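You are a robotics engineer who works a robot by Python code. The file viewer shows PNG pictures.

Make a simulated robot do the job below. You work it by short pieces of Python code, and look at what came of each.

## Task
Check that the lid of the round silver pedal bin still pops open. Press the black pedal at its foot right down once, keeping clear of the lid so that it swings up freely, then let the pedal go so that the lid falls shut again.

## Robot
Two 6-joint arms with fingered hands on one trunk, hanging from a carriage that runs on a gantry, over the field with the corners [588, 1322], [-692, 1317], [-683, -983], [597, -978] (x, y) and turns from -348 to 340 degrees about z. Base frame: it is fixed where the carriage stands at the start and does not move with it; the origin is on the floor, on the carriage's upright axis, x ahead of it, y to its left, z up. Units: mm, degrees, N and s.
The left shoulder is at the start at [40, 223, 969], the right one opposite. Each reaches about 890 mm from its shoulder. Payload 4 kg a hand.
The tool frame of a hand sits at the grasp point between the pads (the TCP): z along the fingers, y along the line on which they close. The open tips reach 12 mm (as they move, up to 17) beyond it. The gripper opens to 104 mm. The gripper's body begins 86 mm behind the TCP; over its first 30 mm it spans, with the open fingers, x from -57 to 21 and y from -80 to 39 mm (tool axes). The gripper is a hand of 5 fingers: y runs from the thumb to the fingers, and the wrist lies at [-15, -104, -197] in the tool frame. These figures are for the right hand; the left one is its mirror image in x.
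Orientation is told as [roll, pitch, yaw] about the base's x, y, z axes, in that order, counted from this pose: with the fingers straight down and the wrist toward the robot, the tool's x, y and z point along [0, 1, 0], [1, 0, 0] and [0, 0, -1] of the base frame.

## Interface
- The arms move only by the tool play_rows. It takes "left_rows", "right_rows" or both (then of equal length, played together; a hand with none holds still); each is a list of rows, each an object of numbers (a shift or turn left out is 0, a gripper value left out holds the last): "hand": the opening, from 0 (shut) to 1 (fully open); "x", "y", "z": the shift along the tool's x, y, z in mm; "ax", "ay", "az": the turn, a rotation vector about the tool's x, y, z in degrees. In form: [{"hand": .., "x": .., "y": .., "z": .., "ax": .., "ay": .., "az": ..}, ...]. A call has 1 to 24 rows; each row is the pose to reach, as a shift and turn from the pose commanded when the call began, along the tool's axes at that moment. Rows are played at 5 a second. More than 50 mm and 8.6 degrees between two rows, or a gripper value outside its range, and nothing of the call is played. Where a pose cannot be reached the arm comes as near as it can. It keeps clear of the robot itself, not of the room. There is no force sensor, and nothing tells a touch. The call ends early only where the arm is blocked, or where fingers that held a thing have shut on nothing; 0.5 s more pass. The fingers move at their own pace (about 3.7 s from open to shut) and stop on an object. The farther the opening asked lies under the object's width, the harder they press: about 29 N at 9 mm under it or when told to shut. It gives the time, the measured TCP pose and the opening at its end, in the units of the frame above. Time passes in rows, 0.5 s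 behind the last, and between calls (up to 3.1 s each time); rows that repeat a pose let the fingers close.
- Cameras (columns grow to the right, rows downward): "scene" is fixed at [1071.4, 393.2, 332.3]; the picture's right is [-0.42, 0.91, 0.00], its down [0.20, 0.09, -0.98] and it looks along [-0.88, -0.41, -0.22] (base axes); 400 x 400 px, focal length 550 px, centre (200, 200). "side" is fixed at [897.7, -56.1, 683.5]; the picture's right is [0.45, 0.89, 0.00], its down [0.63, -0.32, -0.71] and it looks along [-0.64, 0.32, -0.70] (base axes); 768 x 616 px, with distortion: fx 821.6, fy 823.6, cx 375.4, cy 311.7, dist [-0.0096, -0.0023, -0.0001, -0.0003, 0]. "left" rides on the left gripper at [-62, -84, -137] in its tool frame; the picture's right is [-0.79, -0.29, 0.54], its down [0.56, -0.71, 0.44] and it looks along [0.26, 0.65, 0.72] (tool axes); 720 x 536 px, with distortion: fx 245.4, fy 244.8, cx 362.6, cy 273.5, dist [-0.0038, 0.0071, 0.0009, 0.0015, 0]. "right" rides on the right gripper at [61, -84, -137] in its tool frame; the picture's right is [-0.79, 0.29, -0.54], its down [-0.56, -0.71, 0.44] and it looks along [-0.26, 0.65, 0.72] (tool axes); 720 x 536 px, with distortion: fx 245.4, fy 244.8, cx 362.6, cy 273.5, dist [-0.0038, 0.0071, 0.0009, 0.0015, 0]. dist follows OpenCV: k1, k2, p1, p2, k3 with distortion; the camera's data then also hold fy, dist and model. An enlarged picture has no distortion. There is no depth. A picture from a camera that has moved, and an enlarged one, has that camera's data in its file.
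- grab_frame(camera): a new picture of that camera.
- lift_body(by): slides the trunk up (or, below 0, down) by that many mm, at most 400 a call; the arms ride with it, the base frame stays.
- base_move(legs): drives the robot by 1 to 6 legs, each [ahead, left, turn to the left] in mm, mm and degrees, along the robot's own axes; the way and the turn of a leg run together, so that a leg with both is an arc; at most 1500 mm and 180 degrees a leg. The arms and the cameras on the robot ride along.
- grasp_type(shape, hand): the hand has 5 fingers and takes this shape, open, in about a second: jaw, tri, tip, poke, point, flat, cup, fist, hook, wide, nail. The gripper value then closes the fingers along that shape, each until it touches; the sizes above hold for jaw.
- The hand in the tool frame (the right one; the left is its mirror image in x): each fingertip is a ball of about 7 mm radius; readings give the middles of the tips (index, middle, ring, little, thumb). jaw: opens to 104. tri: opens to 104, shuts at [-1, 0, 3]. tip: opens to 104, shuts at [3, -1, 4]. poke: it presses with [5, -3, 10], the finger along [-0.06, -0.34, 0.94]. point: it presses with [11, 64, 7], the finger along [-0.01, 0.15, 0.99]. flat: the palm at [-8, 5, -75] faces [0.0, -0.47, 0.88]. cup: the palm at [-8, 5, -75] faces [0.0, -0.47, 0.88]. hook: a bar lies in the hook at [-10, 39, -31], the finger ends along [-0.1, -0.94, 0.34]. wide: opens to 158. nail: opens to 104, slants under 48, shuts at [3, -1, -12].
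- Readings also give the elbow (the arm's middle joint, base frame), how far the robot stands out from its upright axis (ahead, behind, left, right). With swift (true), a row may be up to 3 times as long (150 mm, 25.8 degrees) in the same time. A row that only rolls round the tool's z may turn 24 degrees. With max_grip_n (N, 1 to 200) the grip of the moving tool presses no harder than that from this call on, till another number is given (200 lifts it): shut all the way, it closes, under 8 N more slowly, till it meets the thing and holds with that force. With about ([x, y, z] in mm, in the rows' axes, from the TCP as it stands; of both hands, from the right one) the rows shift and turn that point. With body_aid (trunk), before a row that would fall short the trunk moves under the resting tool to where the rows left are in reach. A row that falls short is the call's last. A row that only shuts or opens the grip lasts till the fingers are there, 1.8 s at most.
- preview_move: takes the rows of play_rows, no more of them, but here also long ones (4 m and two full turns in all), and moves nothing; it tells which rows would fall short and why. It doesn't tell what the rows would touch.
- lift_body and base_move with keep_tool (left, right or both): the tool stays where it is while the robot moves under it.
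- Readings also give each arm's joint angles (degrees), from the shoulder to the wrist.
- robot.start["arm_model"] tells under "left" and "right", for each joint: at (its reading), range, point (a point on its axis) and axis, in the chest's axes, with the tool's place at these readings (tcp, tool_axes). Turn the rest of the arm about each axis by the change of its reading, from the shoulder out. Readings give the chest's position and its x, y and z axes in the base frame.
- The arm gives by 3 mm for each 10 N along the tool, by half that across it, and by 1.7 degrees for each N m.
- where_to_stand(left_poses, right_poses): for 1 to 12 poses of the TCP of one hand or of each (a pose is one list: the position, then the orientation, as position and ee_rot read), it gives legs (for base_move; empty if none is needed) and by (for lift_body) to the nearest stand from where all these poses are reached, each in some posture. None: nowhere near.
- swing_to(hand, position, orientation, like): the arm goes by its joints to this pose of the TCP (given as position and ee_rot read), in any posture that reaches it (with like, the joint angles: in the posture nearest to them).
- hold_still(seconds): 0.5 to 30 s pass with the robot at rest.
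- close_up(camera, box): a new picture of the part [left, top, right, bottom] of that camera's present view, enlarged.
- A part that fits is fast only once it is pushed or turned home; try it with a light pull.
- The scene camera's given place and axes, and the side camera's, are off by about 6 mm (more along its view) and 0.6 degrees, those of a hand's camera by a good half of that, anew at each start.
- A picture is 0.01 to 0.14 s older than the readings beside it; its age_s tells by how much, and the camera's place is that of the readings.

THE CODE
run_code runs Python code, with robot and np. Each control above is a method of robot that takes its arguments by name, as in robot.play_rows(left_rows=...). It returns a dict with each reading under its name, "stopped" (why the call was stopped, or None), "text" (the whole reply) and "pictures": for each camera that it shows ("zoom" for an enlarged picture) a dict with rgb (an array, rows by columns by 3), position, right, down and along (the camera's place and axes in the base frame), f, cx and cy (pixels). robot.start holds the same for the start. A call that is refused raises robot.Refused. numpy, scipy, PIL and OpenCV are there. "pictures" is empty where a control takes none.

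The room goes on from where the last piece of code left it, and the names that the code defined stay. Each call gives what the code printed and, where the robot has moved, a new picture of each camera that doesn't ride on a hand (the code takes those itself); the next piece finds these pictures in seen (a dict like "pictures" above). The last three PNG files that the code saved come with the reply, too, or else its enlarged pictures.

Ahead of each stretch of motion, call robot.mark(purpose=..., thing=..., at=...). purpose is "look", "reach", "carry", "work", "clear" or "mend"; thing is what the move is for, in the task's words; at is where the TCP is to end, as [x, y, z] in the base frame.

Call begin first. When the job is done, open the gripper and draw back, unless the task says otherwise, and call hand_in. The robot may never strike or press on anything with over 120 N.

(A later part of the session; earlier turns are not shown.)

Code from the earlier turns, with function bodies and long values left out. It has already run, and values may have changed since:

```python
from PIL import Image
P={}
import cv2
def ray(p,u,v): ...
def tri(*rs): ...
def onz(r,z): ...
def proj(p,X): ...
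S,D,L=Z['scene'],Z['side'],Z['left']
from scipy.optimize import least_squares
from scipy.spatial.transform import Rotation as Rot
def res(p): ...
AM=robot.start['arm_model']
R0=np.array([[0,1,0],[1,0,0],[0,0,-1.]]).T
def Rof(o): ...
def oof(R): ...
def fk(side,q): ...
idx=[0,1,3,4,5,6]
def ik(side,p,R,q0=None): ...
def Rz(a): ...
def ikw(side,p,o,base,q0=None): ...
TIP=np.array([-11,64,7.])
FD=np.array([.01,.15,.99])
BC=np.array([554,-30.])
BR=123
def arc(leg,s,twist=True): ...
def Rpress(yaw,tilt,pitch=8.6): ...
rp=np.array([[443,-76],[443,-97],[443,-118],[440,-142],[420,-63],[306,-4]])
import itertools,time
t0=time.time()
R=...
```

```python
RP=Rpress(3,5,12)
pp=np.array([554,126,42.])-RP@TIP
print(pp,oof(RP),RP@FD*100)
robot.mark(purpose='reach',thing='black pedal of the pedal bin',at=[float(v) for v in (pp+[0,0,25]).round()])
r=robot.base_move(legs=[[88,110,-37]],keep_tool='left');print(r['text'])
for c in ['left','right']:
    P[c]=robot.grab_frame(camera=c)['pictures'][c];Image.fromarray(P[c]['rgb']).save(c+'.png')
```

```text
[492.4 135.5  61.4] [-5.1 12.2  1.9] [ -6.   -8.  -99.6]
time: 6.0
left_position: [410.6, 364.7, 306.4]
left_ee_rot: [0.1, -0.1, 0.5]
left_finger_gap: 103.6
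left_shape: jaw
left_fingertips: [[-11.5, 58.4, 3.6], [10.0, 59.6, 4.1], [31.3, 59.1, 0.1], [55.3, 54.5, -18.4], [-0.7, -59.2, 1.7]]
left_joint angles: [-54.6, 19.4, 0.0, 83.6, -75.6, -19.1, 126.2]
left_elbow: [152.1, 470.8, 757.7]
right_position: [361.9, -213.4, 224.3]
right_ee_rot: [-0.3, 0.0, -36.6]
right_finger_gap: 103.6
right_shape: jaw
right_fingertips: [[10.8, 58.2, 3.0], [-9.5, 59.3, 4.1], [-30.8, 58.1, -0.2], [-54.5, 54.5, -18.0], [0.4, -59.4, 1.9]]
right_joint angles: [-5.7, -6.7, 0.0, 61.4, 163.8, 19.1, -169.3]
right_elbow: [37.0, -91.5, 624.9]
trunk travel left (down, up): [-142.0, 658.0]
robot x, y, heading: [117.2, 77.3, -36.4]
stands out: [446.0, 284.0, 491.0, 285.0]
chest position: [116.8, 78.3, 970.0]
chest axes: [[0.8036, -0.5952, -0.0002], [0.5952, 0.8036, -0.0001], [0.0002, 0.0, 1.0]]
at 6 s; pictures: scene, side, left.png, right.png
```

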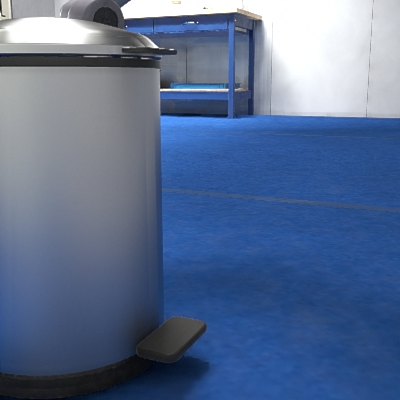

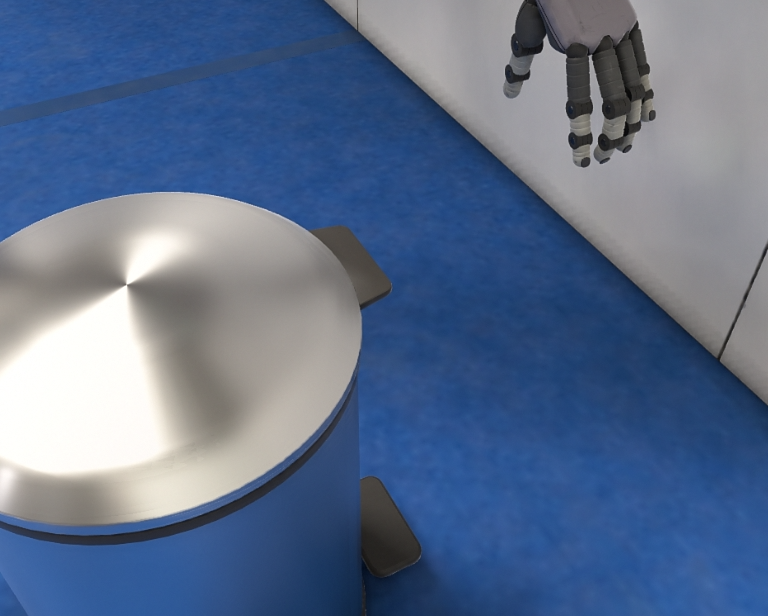

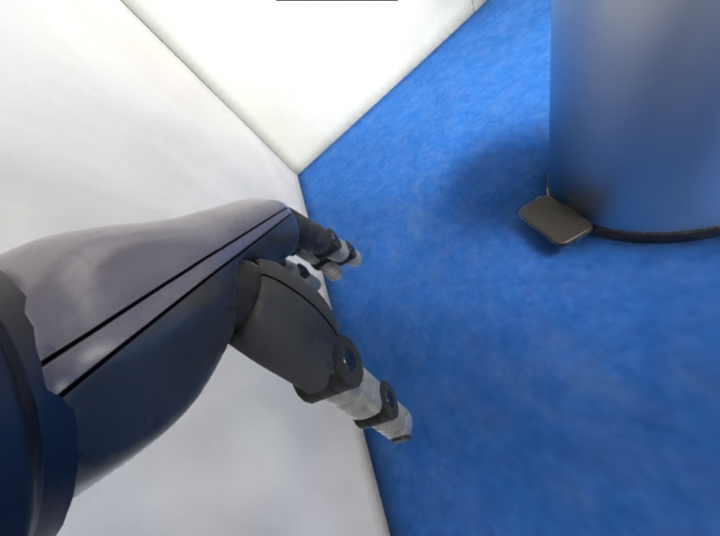

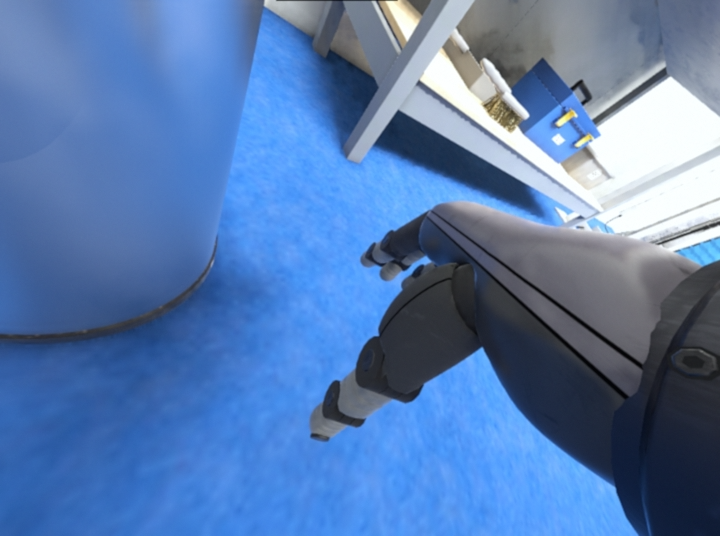

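```python
r=robot.lift_body(by=-136);print(r['stopped'])
r=robot.grasp_type(shape='point',hand='left');print(r['text'])
def rows_to(r,poses):
    p0=np.array(r['left_position']);Rc=Rof(r['left_ee_rot']);out=[]
    for p,R in poses:
        d=Rc.T@(np.array(p)-p0);a=Rot.from_matrix(Rc.T@R).as_rotvec(degrees=True)
        out.append(dict(zip(['x','y','z','ax','ay','az'],[float(v) for v in np.r_[d,a]])))
    return out
p0=np.array(r['left_position']);Rc=Rof(r['left_ee_rot'])
p2=pp+[0,0,20];p1=p2+[-5,25,65]
rv=Rot.from_matrix(Rc.T@RP).as_rotvec()
poses=[]
for t in np.linspace(0,1,13)[1:]:
    s=t*t*(3-2*t)
    poses.append(((1-s)**2*p0+2*s*(1-s)*p1+s*s*p2,Rc@Rot.from_rotvec(rv*s).as_matrix()))
rows=rows_to(r,poses)
b=list(r['chest position'][:2])+[r['robot x, y, heading'][2],r['chest position'][2]];q=r['left_joint angles']
ext=[(pp+[0,0,-k],RP) for k in (0,15,30,42)]
for p,R in poses+ext:
    q,e,pts=ikw('left',p,oof(R),b,q);print(p,q,round(e,1),pts[3],pts[5],p+R@[-62,-84,-137])
print(robot.preview_move(left_rows=rows_to(r,poses+ext))['text'])
```

```text
None
time: 9.8
left_position: [410.6, 364.2, 170.8]
left_ee_rot: [0.1, -0.1, 0.5]
left_finger_gap: 0.2
left_shape: point
left_fingertips: [[-11.8, 64.2, -1.2], [10.7, -6.8, -54.7], [26.5, -10.3, -59.2], [42.1, -12.2, -59.4], [-19.7, 34.1, -27.1]]
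left_joint angles: [-54.6, 19.4, 0.0, 83.5, -75.8, -19.1, 126.4]
left_elbow: [151.6, 472.0, 619.9]
right_position: [362.8, -210.7, 87.6]
right_ee_rot: [-0.3, 0.0, -36.6]
right_finger_gap: 103.6
right_shape: jaw
right_fingertips: [[10.8, 58.2, 3.0], [-9.5, 59.3, 4.1], [-30.8, 58.1, -0.2], [-54.5, 54.5, -18.0], [0.4, -59.4, 1.9]]
right_joint angles: [-5.6, -6.7, 0.0, 61.2, 163.8, 19.0, -169.2]
right_elbow: [37.6, -88.7, 490.9]
trunk travel left (down, up): [-6.0, 794.0]
robot x, y, heading: [117.2, 77.3, -36.4]
stands out: [446.0, 283.0, 468.0, 285.0]
chest position: [117.2, 79.4, 834.0]
chest axes: [[0.8035, -0.5953, -0.0001], [0.5953, 0.8035, 0.0], [0.0001, 0.0, 1.0]]
[413.6 356.3 169.8] [-53.4  18.    0.   84.  -72.4 -19.3 121.3] 0.0 [147.6 466.  614.8] [309.6 370.3 367.3] [330.5 293.5 307. ]
[421.6 335.  167. ] [-50.9  14.8   0.   85.5 -63.4 -19.9 108.9] 0.0 [141.5 448.  601. ] [319.8 349.9 365.5] [340.2 272.8 305.4]
[432.8 304.9 162.2] [-47.1  10.6   0.   87.2 -52.1 -21.9  92.9] 0.0 [136.5 421.  581.7] [334.5 321.1 362.4] [354.1 243.6 302.6]
[445.6 270.6 155.4] [-42.4   6.5   0.   88.  -42.9 -25.   79.5] 0.0 [137.3 390.  561.1] [351.6 288.4 357.6] [370.1 210.4 298.1]
[458.2 236.2 146.7] [-37.3   3.1   0.   87.1 -37.2 -28.1  70.6] 0.0 [144.3 359.4 542.5] [369.2 255.9 350.9] [386.6 177.3 291.8]
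[469.4 205.2 136.2] [-32.4   0.5   0.   84.7 -34.1 -30.3  65.5] 0.0 [155.6 331.9 527.3] [385.7 226.9 342.5] [401.9 147.7 283.9]
[478.4 179.6 124.6] [-28.   -1.2   0.   81.2 -32.2 -31.6  62.9] 0.0 [169.  309.2 516. ] [400.1 203.4 332.7] [415.1 123.6 274.6]
[484.9 160.5 112.4] [-24.2  -2.2   0.   77.3 -31.  -31.9  61.8] 0.0 [182.4 291.9 508.1] [411.7 186.3 322.1] [425.6 105.9 264.6]
[489.  147.7 100.7] [-21.3  -2.7   0.   73.4 -30.1 -31.6  61.5] 0.0 [194.5 279.6 502.8] [420.3 175.4 311.7] [433.2  94.4 254.7]
[491.2 140.2  90.8] [-19.1  -2.8   0.   70.1 -29.4 -30.9  61.6] 0.0 [204.2 271.6 499.4] [426.1 169.3 302.8] [438.3  88.  246.2]
[492.1 136.6  83.9] [-17.8  -2.8   0.   67.8 -29.  -30.2  61.8] 0.0 [210.5 267.1 497.5] [429.5 166.7 296.5] [441.1  85.  240.2]
[492.4 135.5  81.4] [-17.3  -2.7   0.   66.9 -28.8 -29.9  61.8] 0.0 [212.8 265.6 496.9] [430.5 166.  294.2] [442.   84.2 237.9]
[492.4 135.5  61.4] [-14.7  -2.3   0.   59.1 -33.2 -25.5  67.3] 0.0 [227.1 258.5 493.8] [430.5 166.  274.2] [442.   84.2 217.9]
[492.4 135.5  46.4] [-12.4  -1.8   0.   52.4 -38.3 -21.8  73.4] 0.0 [239.8 252.6 491.6] [430.5 166.  259.2] [442.   84.2 202.9]
[492.4 135.5  31.4] [ -9.7  -1.1   0.   44.5 -46.7 -17.6  82.9] 0.0 [255.4 246.6 489.8] [430.6 166.  244.2] [442.   84.2 187.9]
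[492.4 135.5  19.4] [ -7.1  -0.    0.   36.9 -58.6 -13.9  96. ] 0.0 [271.6 242.6 488.8] [430.6 166.  232.2] [442.   84.2 175.9]
every row is in reach
left fingertips at the last pose, as now bent (base frame): [[556.0, 126.0, 8.0], [497.0, 151.0, 74.0], [494.0, 167.0, 77.0], [491.0, 182.0, 77.0], [532.0, 120.0, 41.0]]
at 10 s; pictures: scene, side
```

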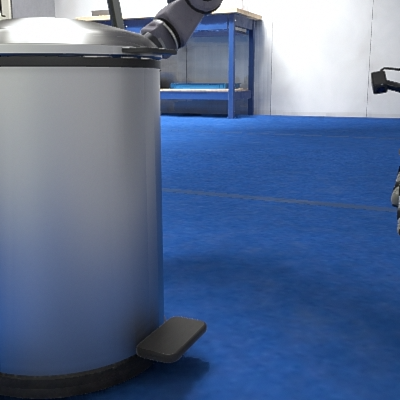

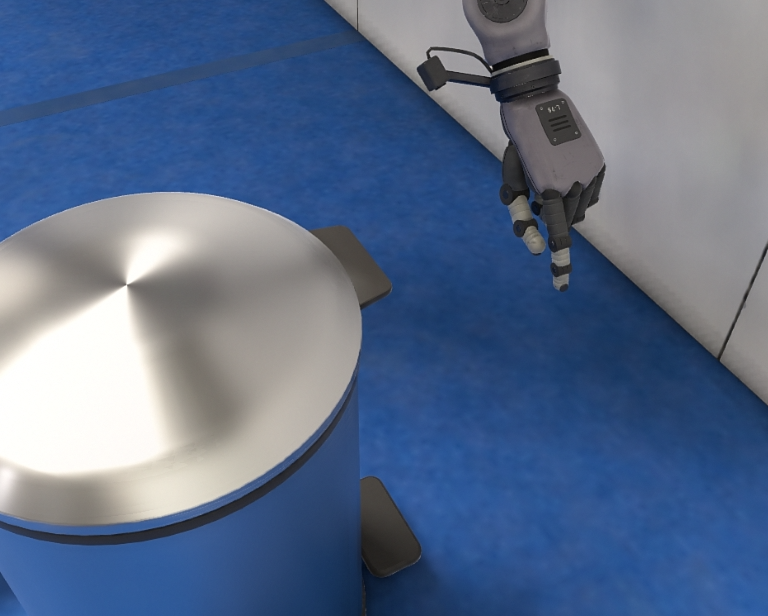

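```python
robot.mark(purpose='reach',thing='black pedal of the pedal bin',at=[float(v) for v in p2.round()])
r=robot.play_rows(left_rows=rows);print(r['text'])
def look(tag=''):
    a=robot.close_up(camera='scene',box=[110,240,270,400])['pictures']['zoom']
    b=robot.close_up(camera='side',box=[300,430,500,600])['pictures']['zoom']
    c=robot.grab_frame(camera='left')['pictures']['left']
    Image.fromarray(a['rgb']).resize((800,800),Image.LANCZOS).save('a%s.png'%tag);Image.fromarray(b['rgb']).save('b%s.png'%tag);Image.fromarray(c['rgb']).save('c%s.png'%tag)
    return a,b,c
def tipw(r): return np.array(r['left_position'])+Rof(r['left_ee_rot'])@np.array(r['left_fingertips'][0])
H=look('0');print(tipw(r),[proj(h,tipw(r)) for h in H])
```

```text
time: 12.7
left_position: [492.8, 136.8, 81.5]
left_ee_rot: [-5.1, 12.4, 1.8]
left_finger_gap: 96.0
left_shape: point
left_fingertips: [[-11.7, 63.1, -1.2], [10.0, -6.7, -58.1], [26.4, -9.4, -64.1], [41.6, -10.6, -67.7], [-17.0, 30.4, -26.9]]
left_joint angles: [-17.6, -2.6, 0.0, 67.3, -28.2, -30.0, 61.4]
left_elbow: [214.0, 266.8, 498.7]
right_position: [363.2, -210.7, 87.6]
right_ee_rot: [-0.3, 0.0, -36.6]
right_finger_gap: 103.6
right_shape: jaw
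right_fingertips: [[10.8, 58.2, 3.0], [-9.5, 59.3, 4.1], [-30.8, 58.1, -0.2], [-54.5, 54.5, -18.0], [0.4, -59.4, 1.9]]
right_joint angles: [-5.6, -6.7, 0.0, 61.2, 163.8, 19.0, -169.2]
right_elbow: [37.6, -88.7, 490.9]
left joints allow a turn about the tool's z of: [130.0, -120.0]
trunk travel left (down, up): [-6.0, 794.0]
robot x, y, heading: [117.2, 77.3, -36.4]
stands out: [446.0, 104.0, 349.0, 284.0]
chest position: [117.4, 79.4, 834.0]
chest axes: [[0.8035, -0.5953, 0.0], [0.5953, 0.8035, 0.0], [0.0, 0.0, 1.0]]
[555.2 127.2  70.1] [array([177.6, 182.3]), array([333.7, 269.1]), array([352.6, 254.4])]
at 13 s; pictures: scene, side, a0.png, b0.png, c0.png
```

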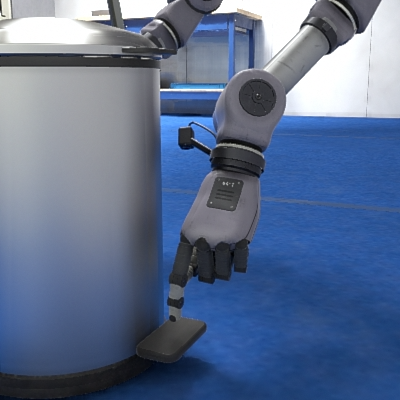

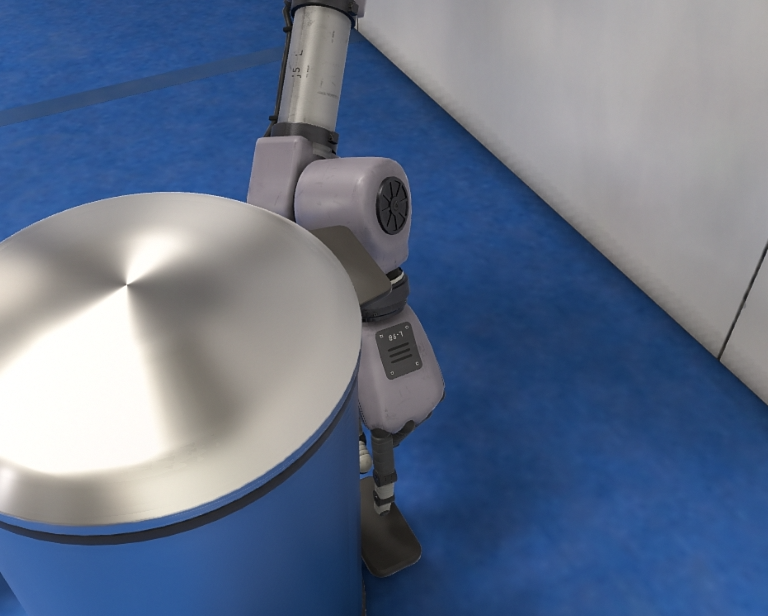

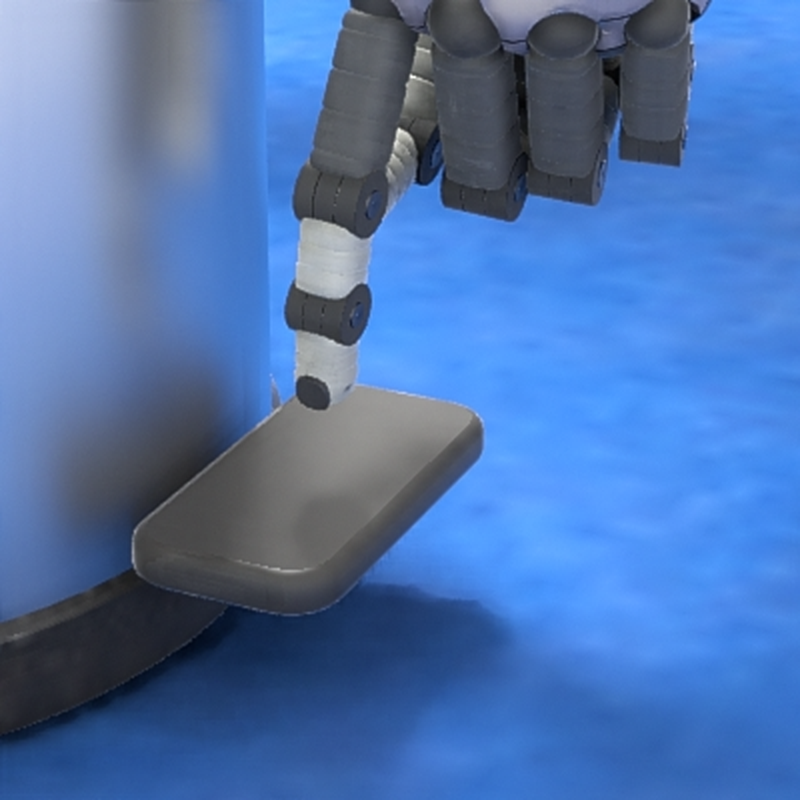

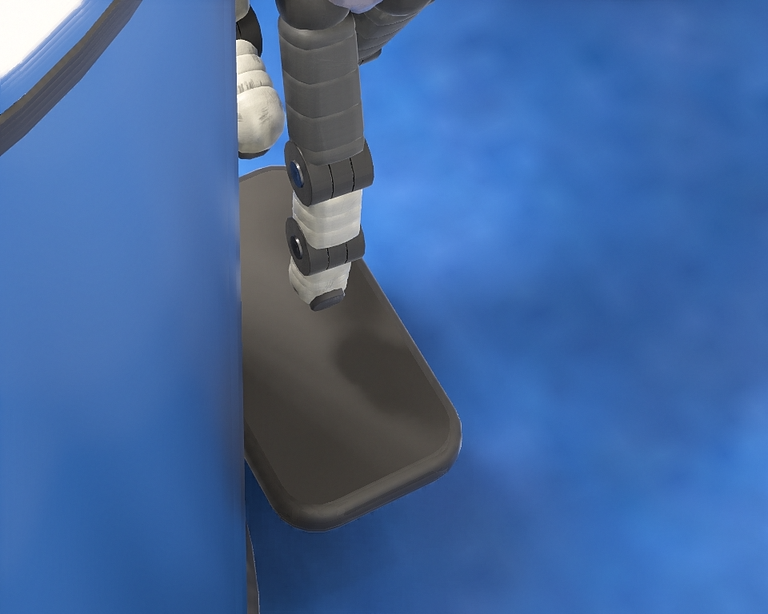

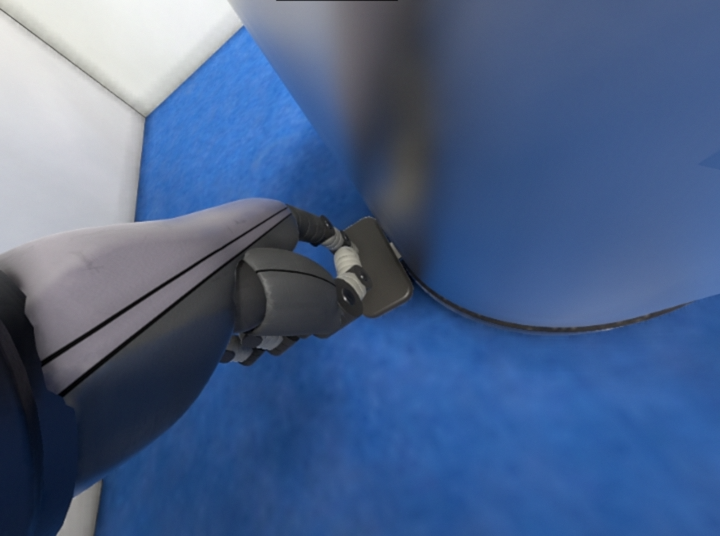

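```python
print('tip',tri(ray(H[0],163,191),ray(H[1],318,284)))
print('+x inner',tri(ray(S,62,232),ray(D,320,535)))
print('+x outer',tri(ray(S,205,264),ray(D,530,437)))
print('-x outer',tri(ray(S,348,126),ray(D,312,62)))
z=robot.close_up(camera='left',box=[310,200,450,330])['pictures']['zoom']
im=z['rgb'].copy()
for X in ([555,127,42],[599,96,42],[510,95,42],[508,141,42],[598,141,42]):
    cv2.circle(im,tuple(int(v) for v in proj(z,X)),4,(255,0,0),-1)
Image.fromarray(im).save('z.png')
```

```text
tip (array([556.5, 121.8,  66.4]), [1.6, 1.6])
+x inner (array([597.9,  95.5,  42. ]), [3.2, 3.2])
+x outer (array([597. , 138.8,  41.4]), [2.4, 2.4])
-x outer (array([507.4, 139.7,  43.1]), [2.0, 2.0])
at 13 s; pictures: z.png
```

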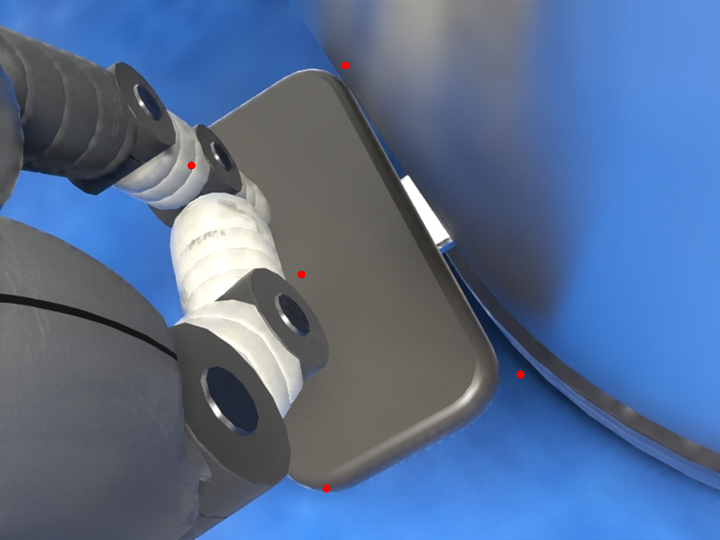

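```python
ph=np.array(r['left_position']);RH=Rof(r['left_ee_rot'])
def shift_rows(ds):
    return [dict(zip('xyz',[float(v) for v in RH.T@np.array(d,float)])) for d in ds]
robot.mark(purpose='work',thing='black pedal of the pedal bin',at=[float(v) for v in (ph+[0,0,-44]).round()])
r=robot.play_rows(left_rows=shift_rows([[0,0,-k] for k in (7,14,20,25,30,35,40,44)]));print(r['text'])
H1=look('1');print(tipw(r))
```

```text
time: 14.7
left_position: [493.6, 135.6, 42.7]
left_ee_rot: [-5.5, 11.0, 1.5]
left_finger_gap: 96.0
left_shape: point
left_fingertips: [[-10.5, 62.1, 1.4], [10.0, -6.7, -58.1], [26.4, -9.4, -64.1], [41.6, -10.6, -67.7], [-17.0, 30.4, -26.9]]
left_joint angles: [-12.2, -1.2, 0.0, 49.8, -44.7, -18.9, 80.1]
left_elbow: [246.9, 255.3, 489.2]
right_position: [362.3, -210.7, 87.3]
right_ee_rot: [-0.3, 0.0, -36.6]
right_finger_gap: 103.6
right_shape: jaw
right_fingertips: [[10.8, 58.2, 3.0], [-9.5, 59.3, 4.1], [-30.8, 58.1, -0.2], [-54.5, 54.5, -18.0], [0.4, -59.4, 1.9]]
right_joint angles: [-5.6, -6.6, 0.0, 61.2, 163.8, 19.0, -169.2]
right_elbow: [38.9, -92.0, 491.8]
left joints allow a turn about the tool's z of: [10.0, -80.0]
trunk travel left (down, up): [-6.0, 794.0]
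robot x, y, heading: [117.2, 77.3, -36.4]
stands out: [445.0, 94.0, 349.0, 285.0]
chest position: [116.9, 79.4, 833.9]
chest axes: [[0.8035, -0.5953, -0.0003], [0.5953, 0.8035, -0.0001], [0.0003, -0.0001, 1.0]]
[554.7 126.6  30.5]
at 15 s; pictures: scene, side, a1.png, b1.png, c1.png
```

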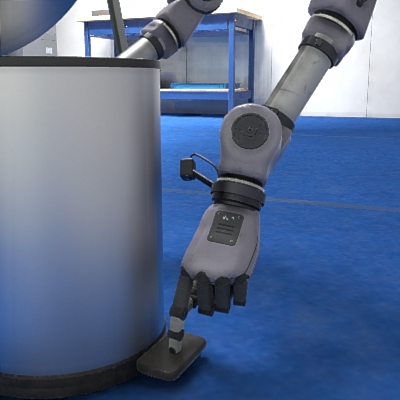

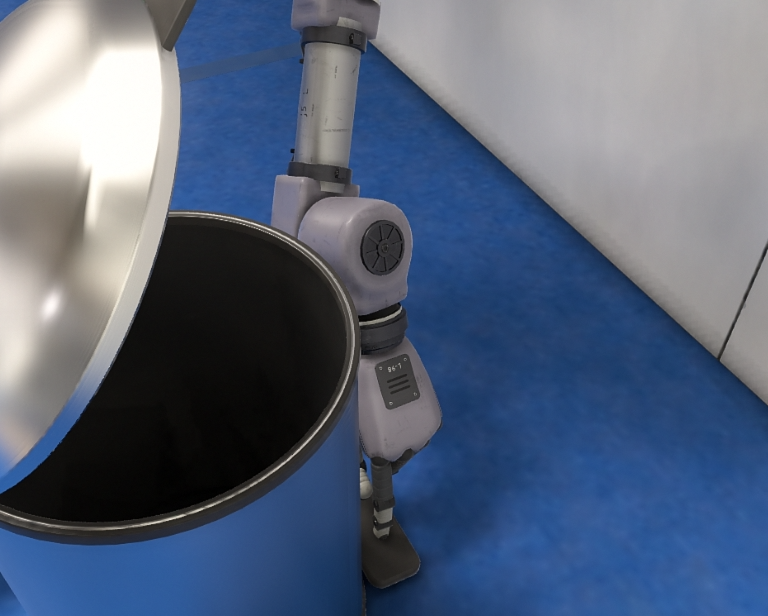

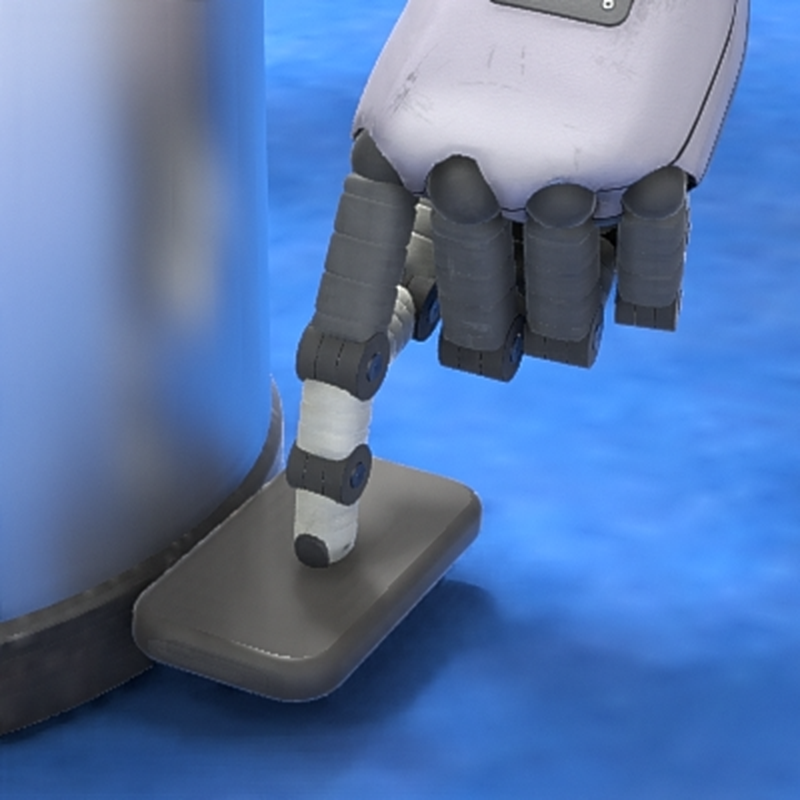

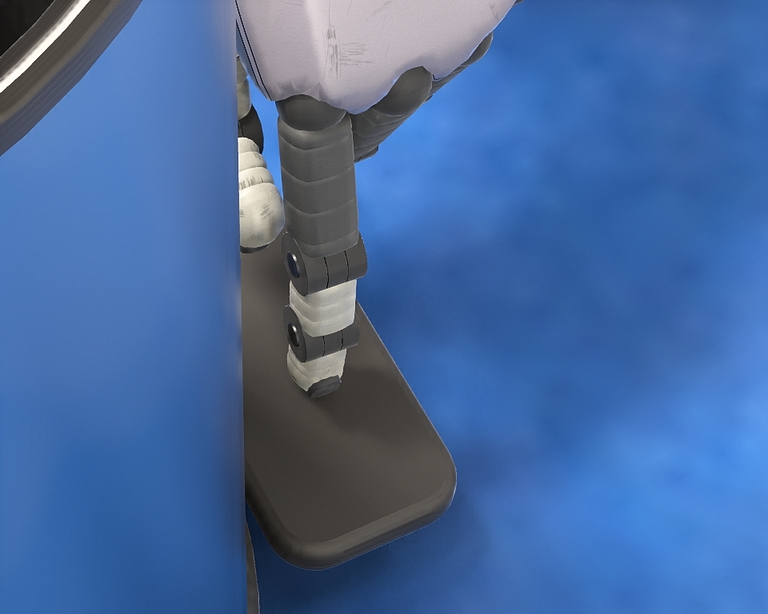

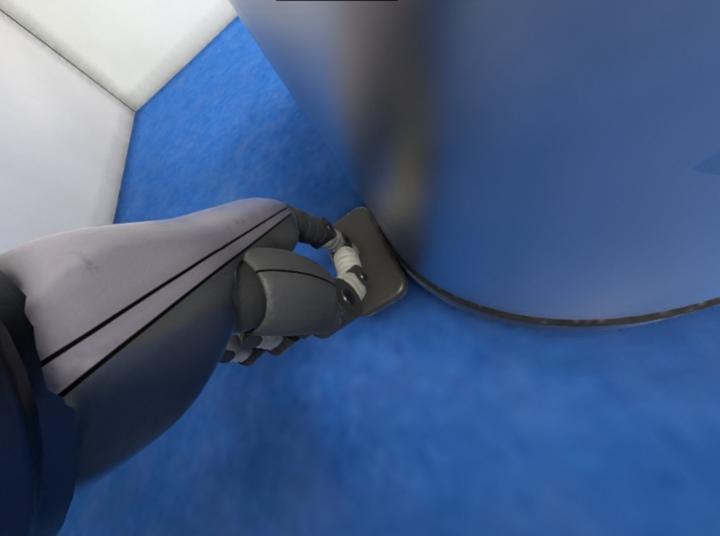

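```python
robot.mark(purpose='work',thing='black pedal of the pedal bin',at=[float(v) for v in (ph+[0,-2,-58]).round()])
r=robot.play_rows(left_rows=shift_rows([[0,-k/7,-k] for k in (4,8,11,14)]));print(r['text'])
H2=look('2');print(tipw(r))
```

```text
time: 16.5
left_position: [494.2, 135.8, 32.6]
left_ee_rot: [-5.6, 10.6, 1.8]
left_finger_gap: 0.0
left_shape: point
left_fingertips: [[-11.6, 63.2, 0.3], [10.0, -6.7, -58.1], [26.4, -9.4, -64.1], [41.6, -10.6, -67.7], [-17.0, 30.4, -26.9]]
left_joint angles: [-10.2, -0.5, 0.0, 43.5, -54.9, -15.8, 91.5]
left_elbow: [254.6, 252.0, 490.3]
right_position: [363.2, -210.3, 87.8]
right_ee_rot: [-0.3, 0.1, -36.6]
right_finger_gap: 103.6
right_shape: jaw
right_fingertips: [[10.8, 58.2, 3.0], [-9.5, 59.3, 4.1], [-30.8, 58.1, -0.2], [-54.5, 54.5, -18.0], [0.4, -59.4, 1.9]]
right_joint angles: [-5.6, -6.6, 0.0, 61.1, 163.8, 19.0, -169.2]
right_elbow: [39.8, -92.9, 491.8]
left joints allow a turn about the tool's z of: [10.0, -70.0]
trunk travel left (down, up): [-6.0, 794.0]
robot x, y, heading: [117.2, 77.3, -36.4]
stands out: [445.0, 94.0, 348.0, 284.0]
chest position: [117.7, 78.1, 833.2]
chest axes: [[0.8035, -0.5952, -0.0007], [0.5952, 0.8035, 0.0003], [0.0004, -0.0006, 1.0]]
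[556.8 126.2  21.8]
at 16 s; pictures: scene, side, a2.png, b2.png, c2.png
```

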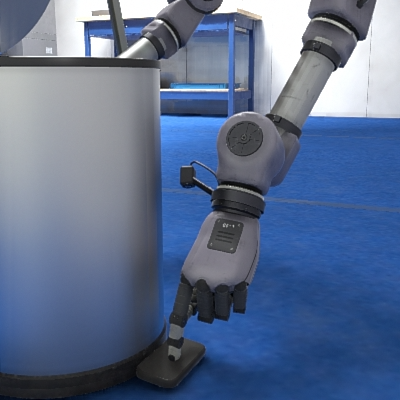

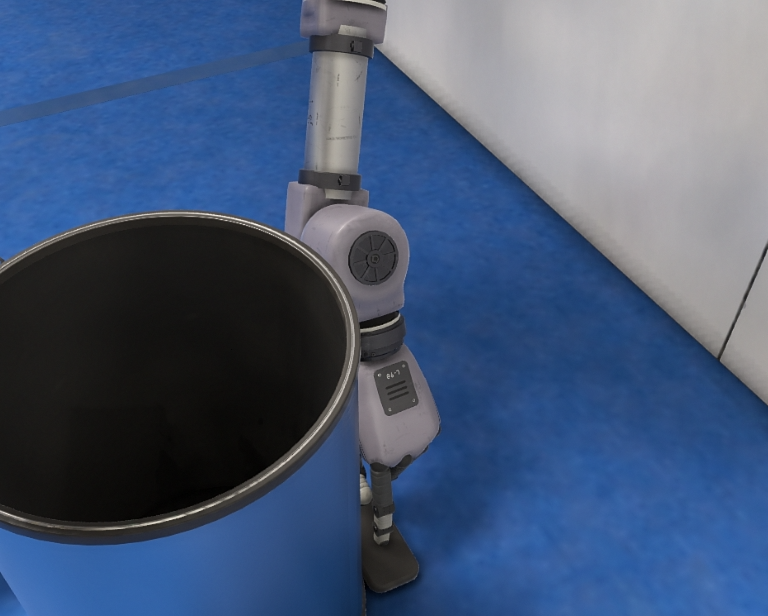

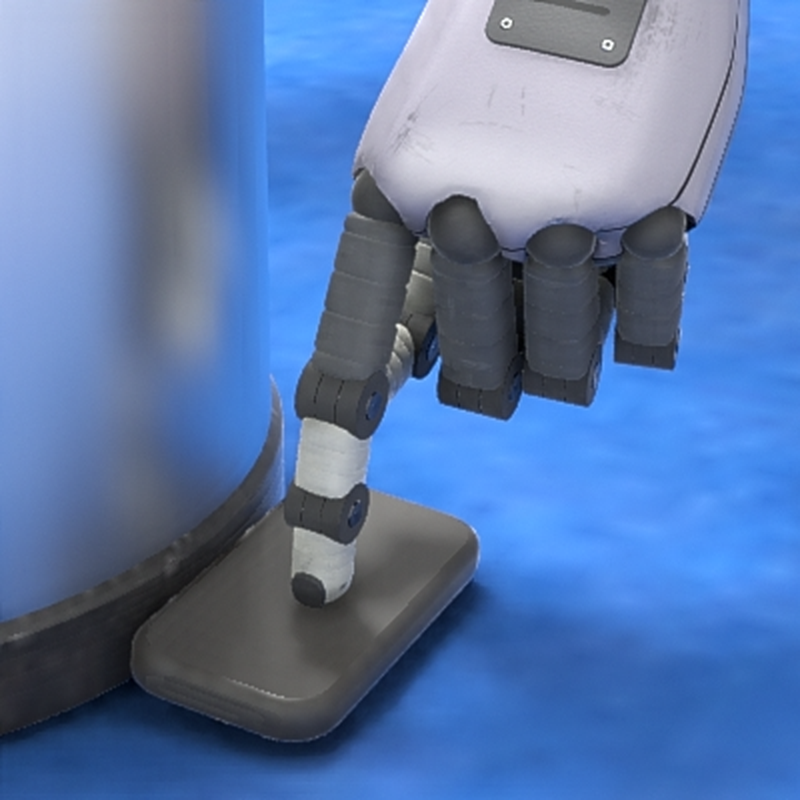

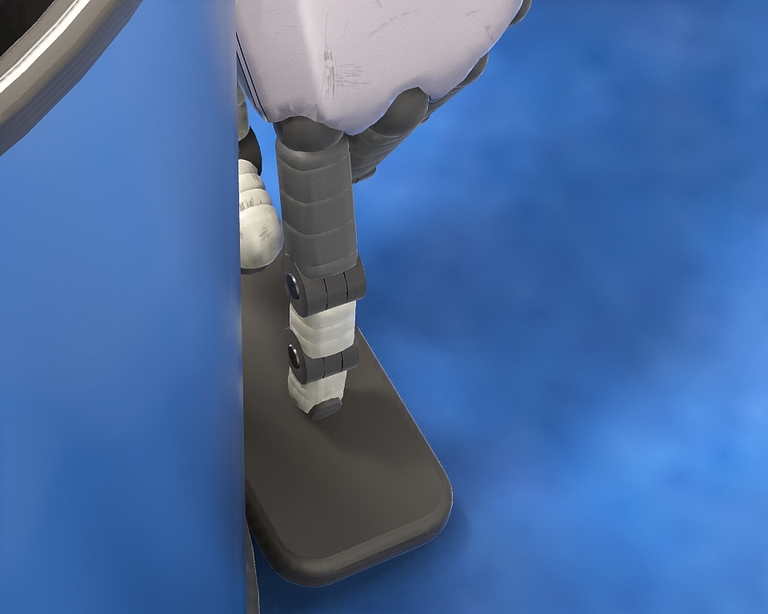

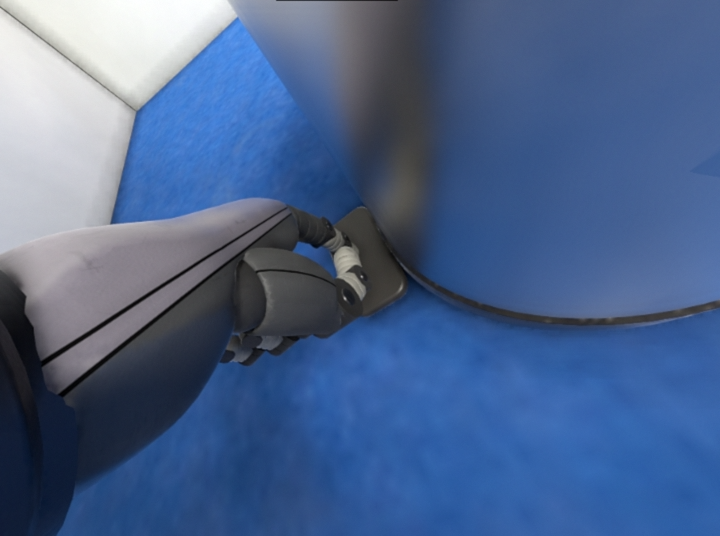

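```python
print('outer corner, rest',tri(ray(H[0],312/2,583/2),ray(H[1],460,440)))
print('outer corner, mid',tri(ray(H1[0],308/2,671/2),ray(H1[1],455,485)))
print('outer corner, now',tri(ray(H2[0],305/2,711/2),ray(H2[1],451,503)))
a=robot.close_up(camera='scene',box=[130,330,210,400])['pictures']['zoom'];Image.fromarray(a['rgb']).resize((800,800),Image.LANCZOS).save('a.png')
a=robot.close_up(camera='scene',box=[0,0,100,100])['pictures']['zoom'];Image.fromarray(a['rgb']).save('b.png')
Image.fromarray(robot.grab_frame(camera='right')['pictures']['right']['rgb']).save('c.png')
```

```text
outer corner, rest (array([596. , 139.6,  40.4]), [2.4, 2.4])
outer corner, mid (array([596.4, 138.8,  19.8]), [2.6, 2.6])
outer corner, now (array([596.1, 138.2,  10.2]), [3.0, 3.0])
at 16 s; pictures: a.png, b.png, c.png
```

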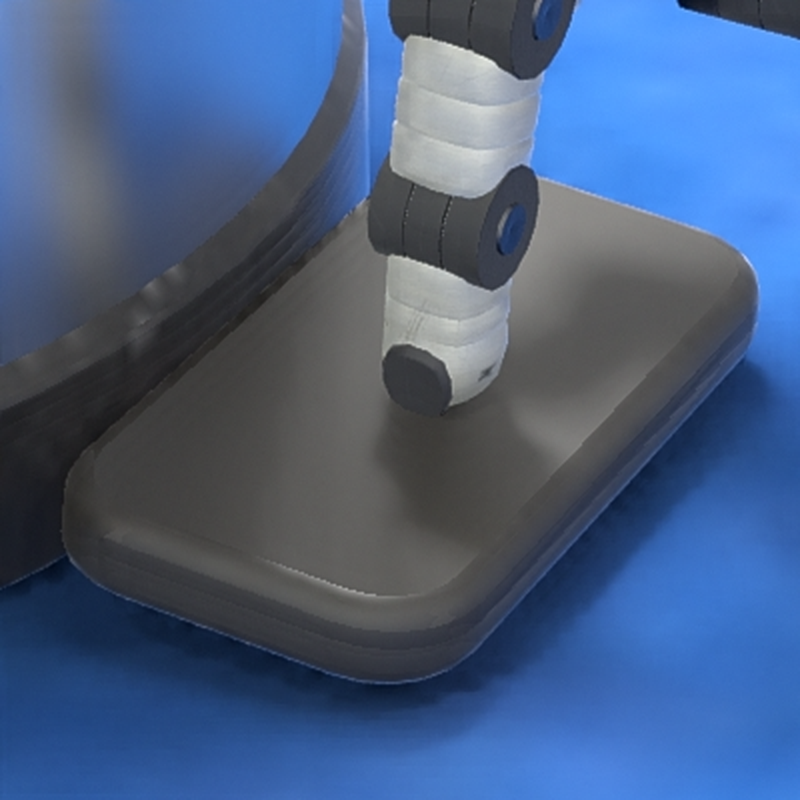

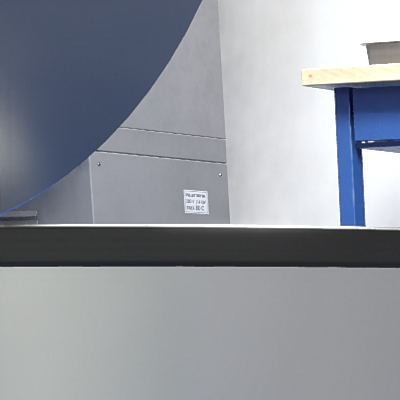

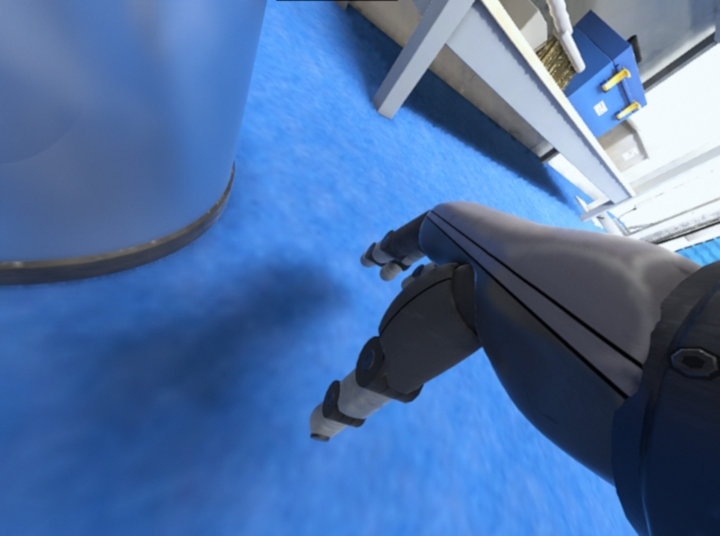

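```python
ds=[[0,1,7],[0,2,15],[0,2,23],[0,2,31],[0,2,40],[0,4,52],[-3,14,68],[-11,36,85],[-22,66,100],[-34,98,112],[-44,124,120],[-48,136,123]]
end=ph+[0,-2,-58]+ds[-1]
pv=robot.preview_move(left_rows=shift_rows(ds));print(pv['text'])
if 'every row is in reach' in pv['text']:
    robot.mark(purpose='clear',thing='black pedal of the pedal bin',at=[float(v) for v in end.round()])
    r=robot.play_rows(left_rows=shift_rows(ds));print(r['text'])
    a=robot.close_up(camera='scene',box=[0,0,200,120])['pictures']['zoom'];Image.fromarray(a['rgb']).resize((800,800),Image.LANCZOS).save('a.png')
```

```text
every row is in reach
left fingertips at the last pose, as now bent (base frame): [[506.0, 261.0, 134.0], [449.0, 285.0, 204.0], [446.0, 301.0, 208.0], [445.0, 318.0, 210.0], [481.0, 256.0, 168.0]]
time: 19.3
left_position: [446.2, 270.6, 144.7]
left_ee_rot: [-5.1, 12.3, 1.8]
left_finger_gap: 95.9
left_shape: point
left_fingertips: [[-10.6, 62.5, -0.2], [10.0, -6.7, -58.1], [26.4, -9.4, -64.1], [41.6, -10.6, -67.7], [-17.0, 30.4, -26.9]]
left_joint angles: [-40.4, 8.9, 0.0, 91.9, -14.6, -31.3, 58.7]
left_elbow: [157.8, 393.1, 553.9]
right_position: [363.1, -212.3, 87.8]
right_ee_rot: [-0.3, 0.0, -36.6]
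right_finger_gap: 103.6
right_shape: jaw
right_fingertips: [[10.8, 58.2, 3.0], [-9.5, 59.3, 4.1], [-30.8, 58.1, -0.2], [-54.5, 54.5, -18.0], [0.4, -59.4, 1.9]]
right_joint angles: [-5.6, -6.6, 0.0, 61.2, 163.9, 19.1, -169.2]
right_elbow: [38.1, -89.2, 495.3]
left joints allow a turn about the tool's z of: [200.0, -140.0]
trunk travel left (down, up): [-6.0, 794.0]
robot x, y, heading: [117.2, 77.3, -36.4]
stands out: [446.0, 230.0, 428.0, 284.0]
chest position: [117.8, 79.1, 833.2]
chest axes: [[0.8035, -0.5953, 0.0], [0.5953, 0.8035, 0.0], [0.0, 0.0, 1.0]]
at 19 s; pictures: scene, side, a.png
```

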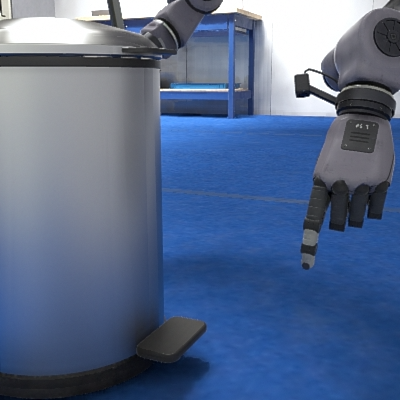

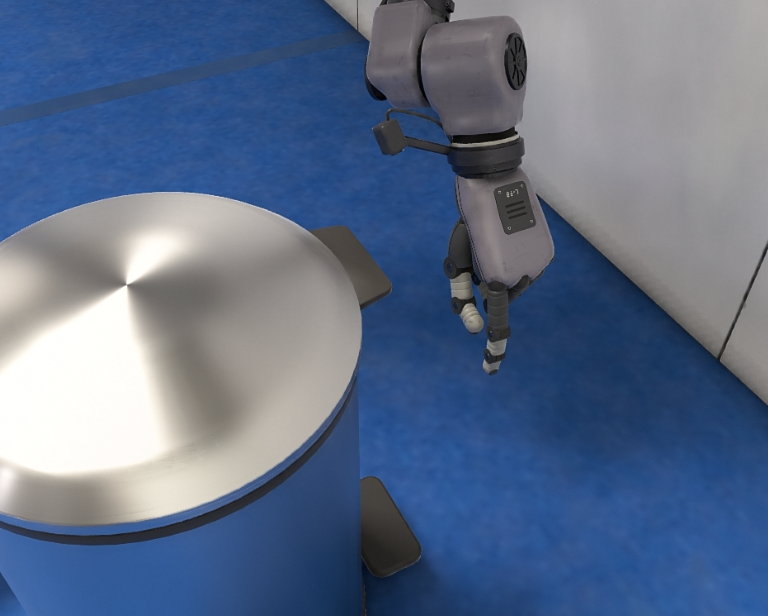

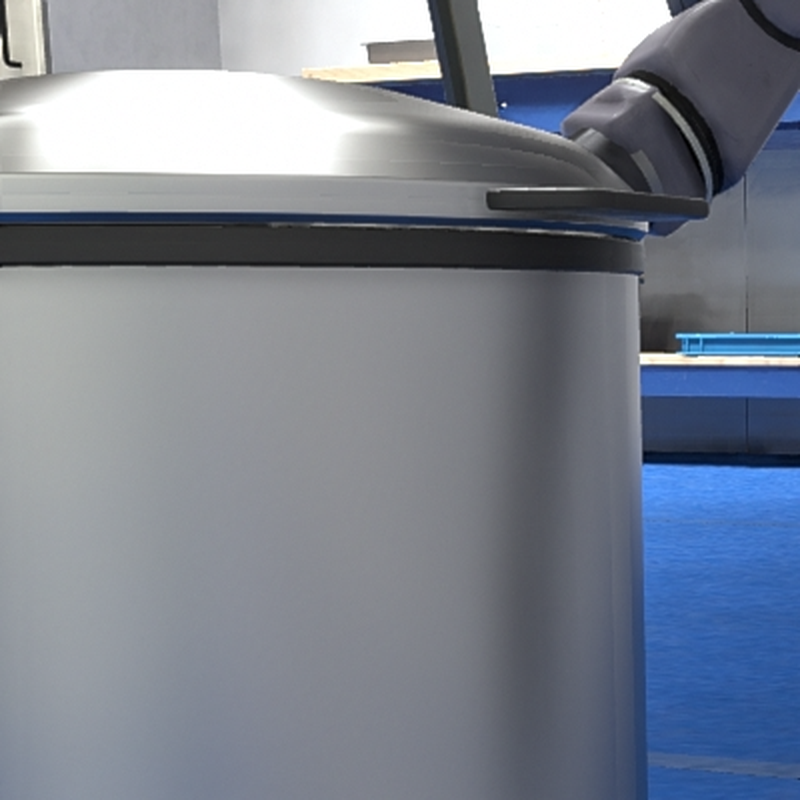

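Request:
hand_in()

```text
Handed in.
```

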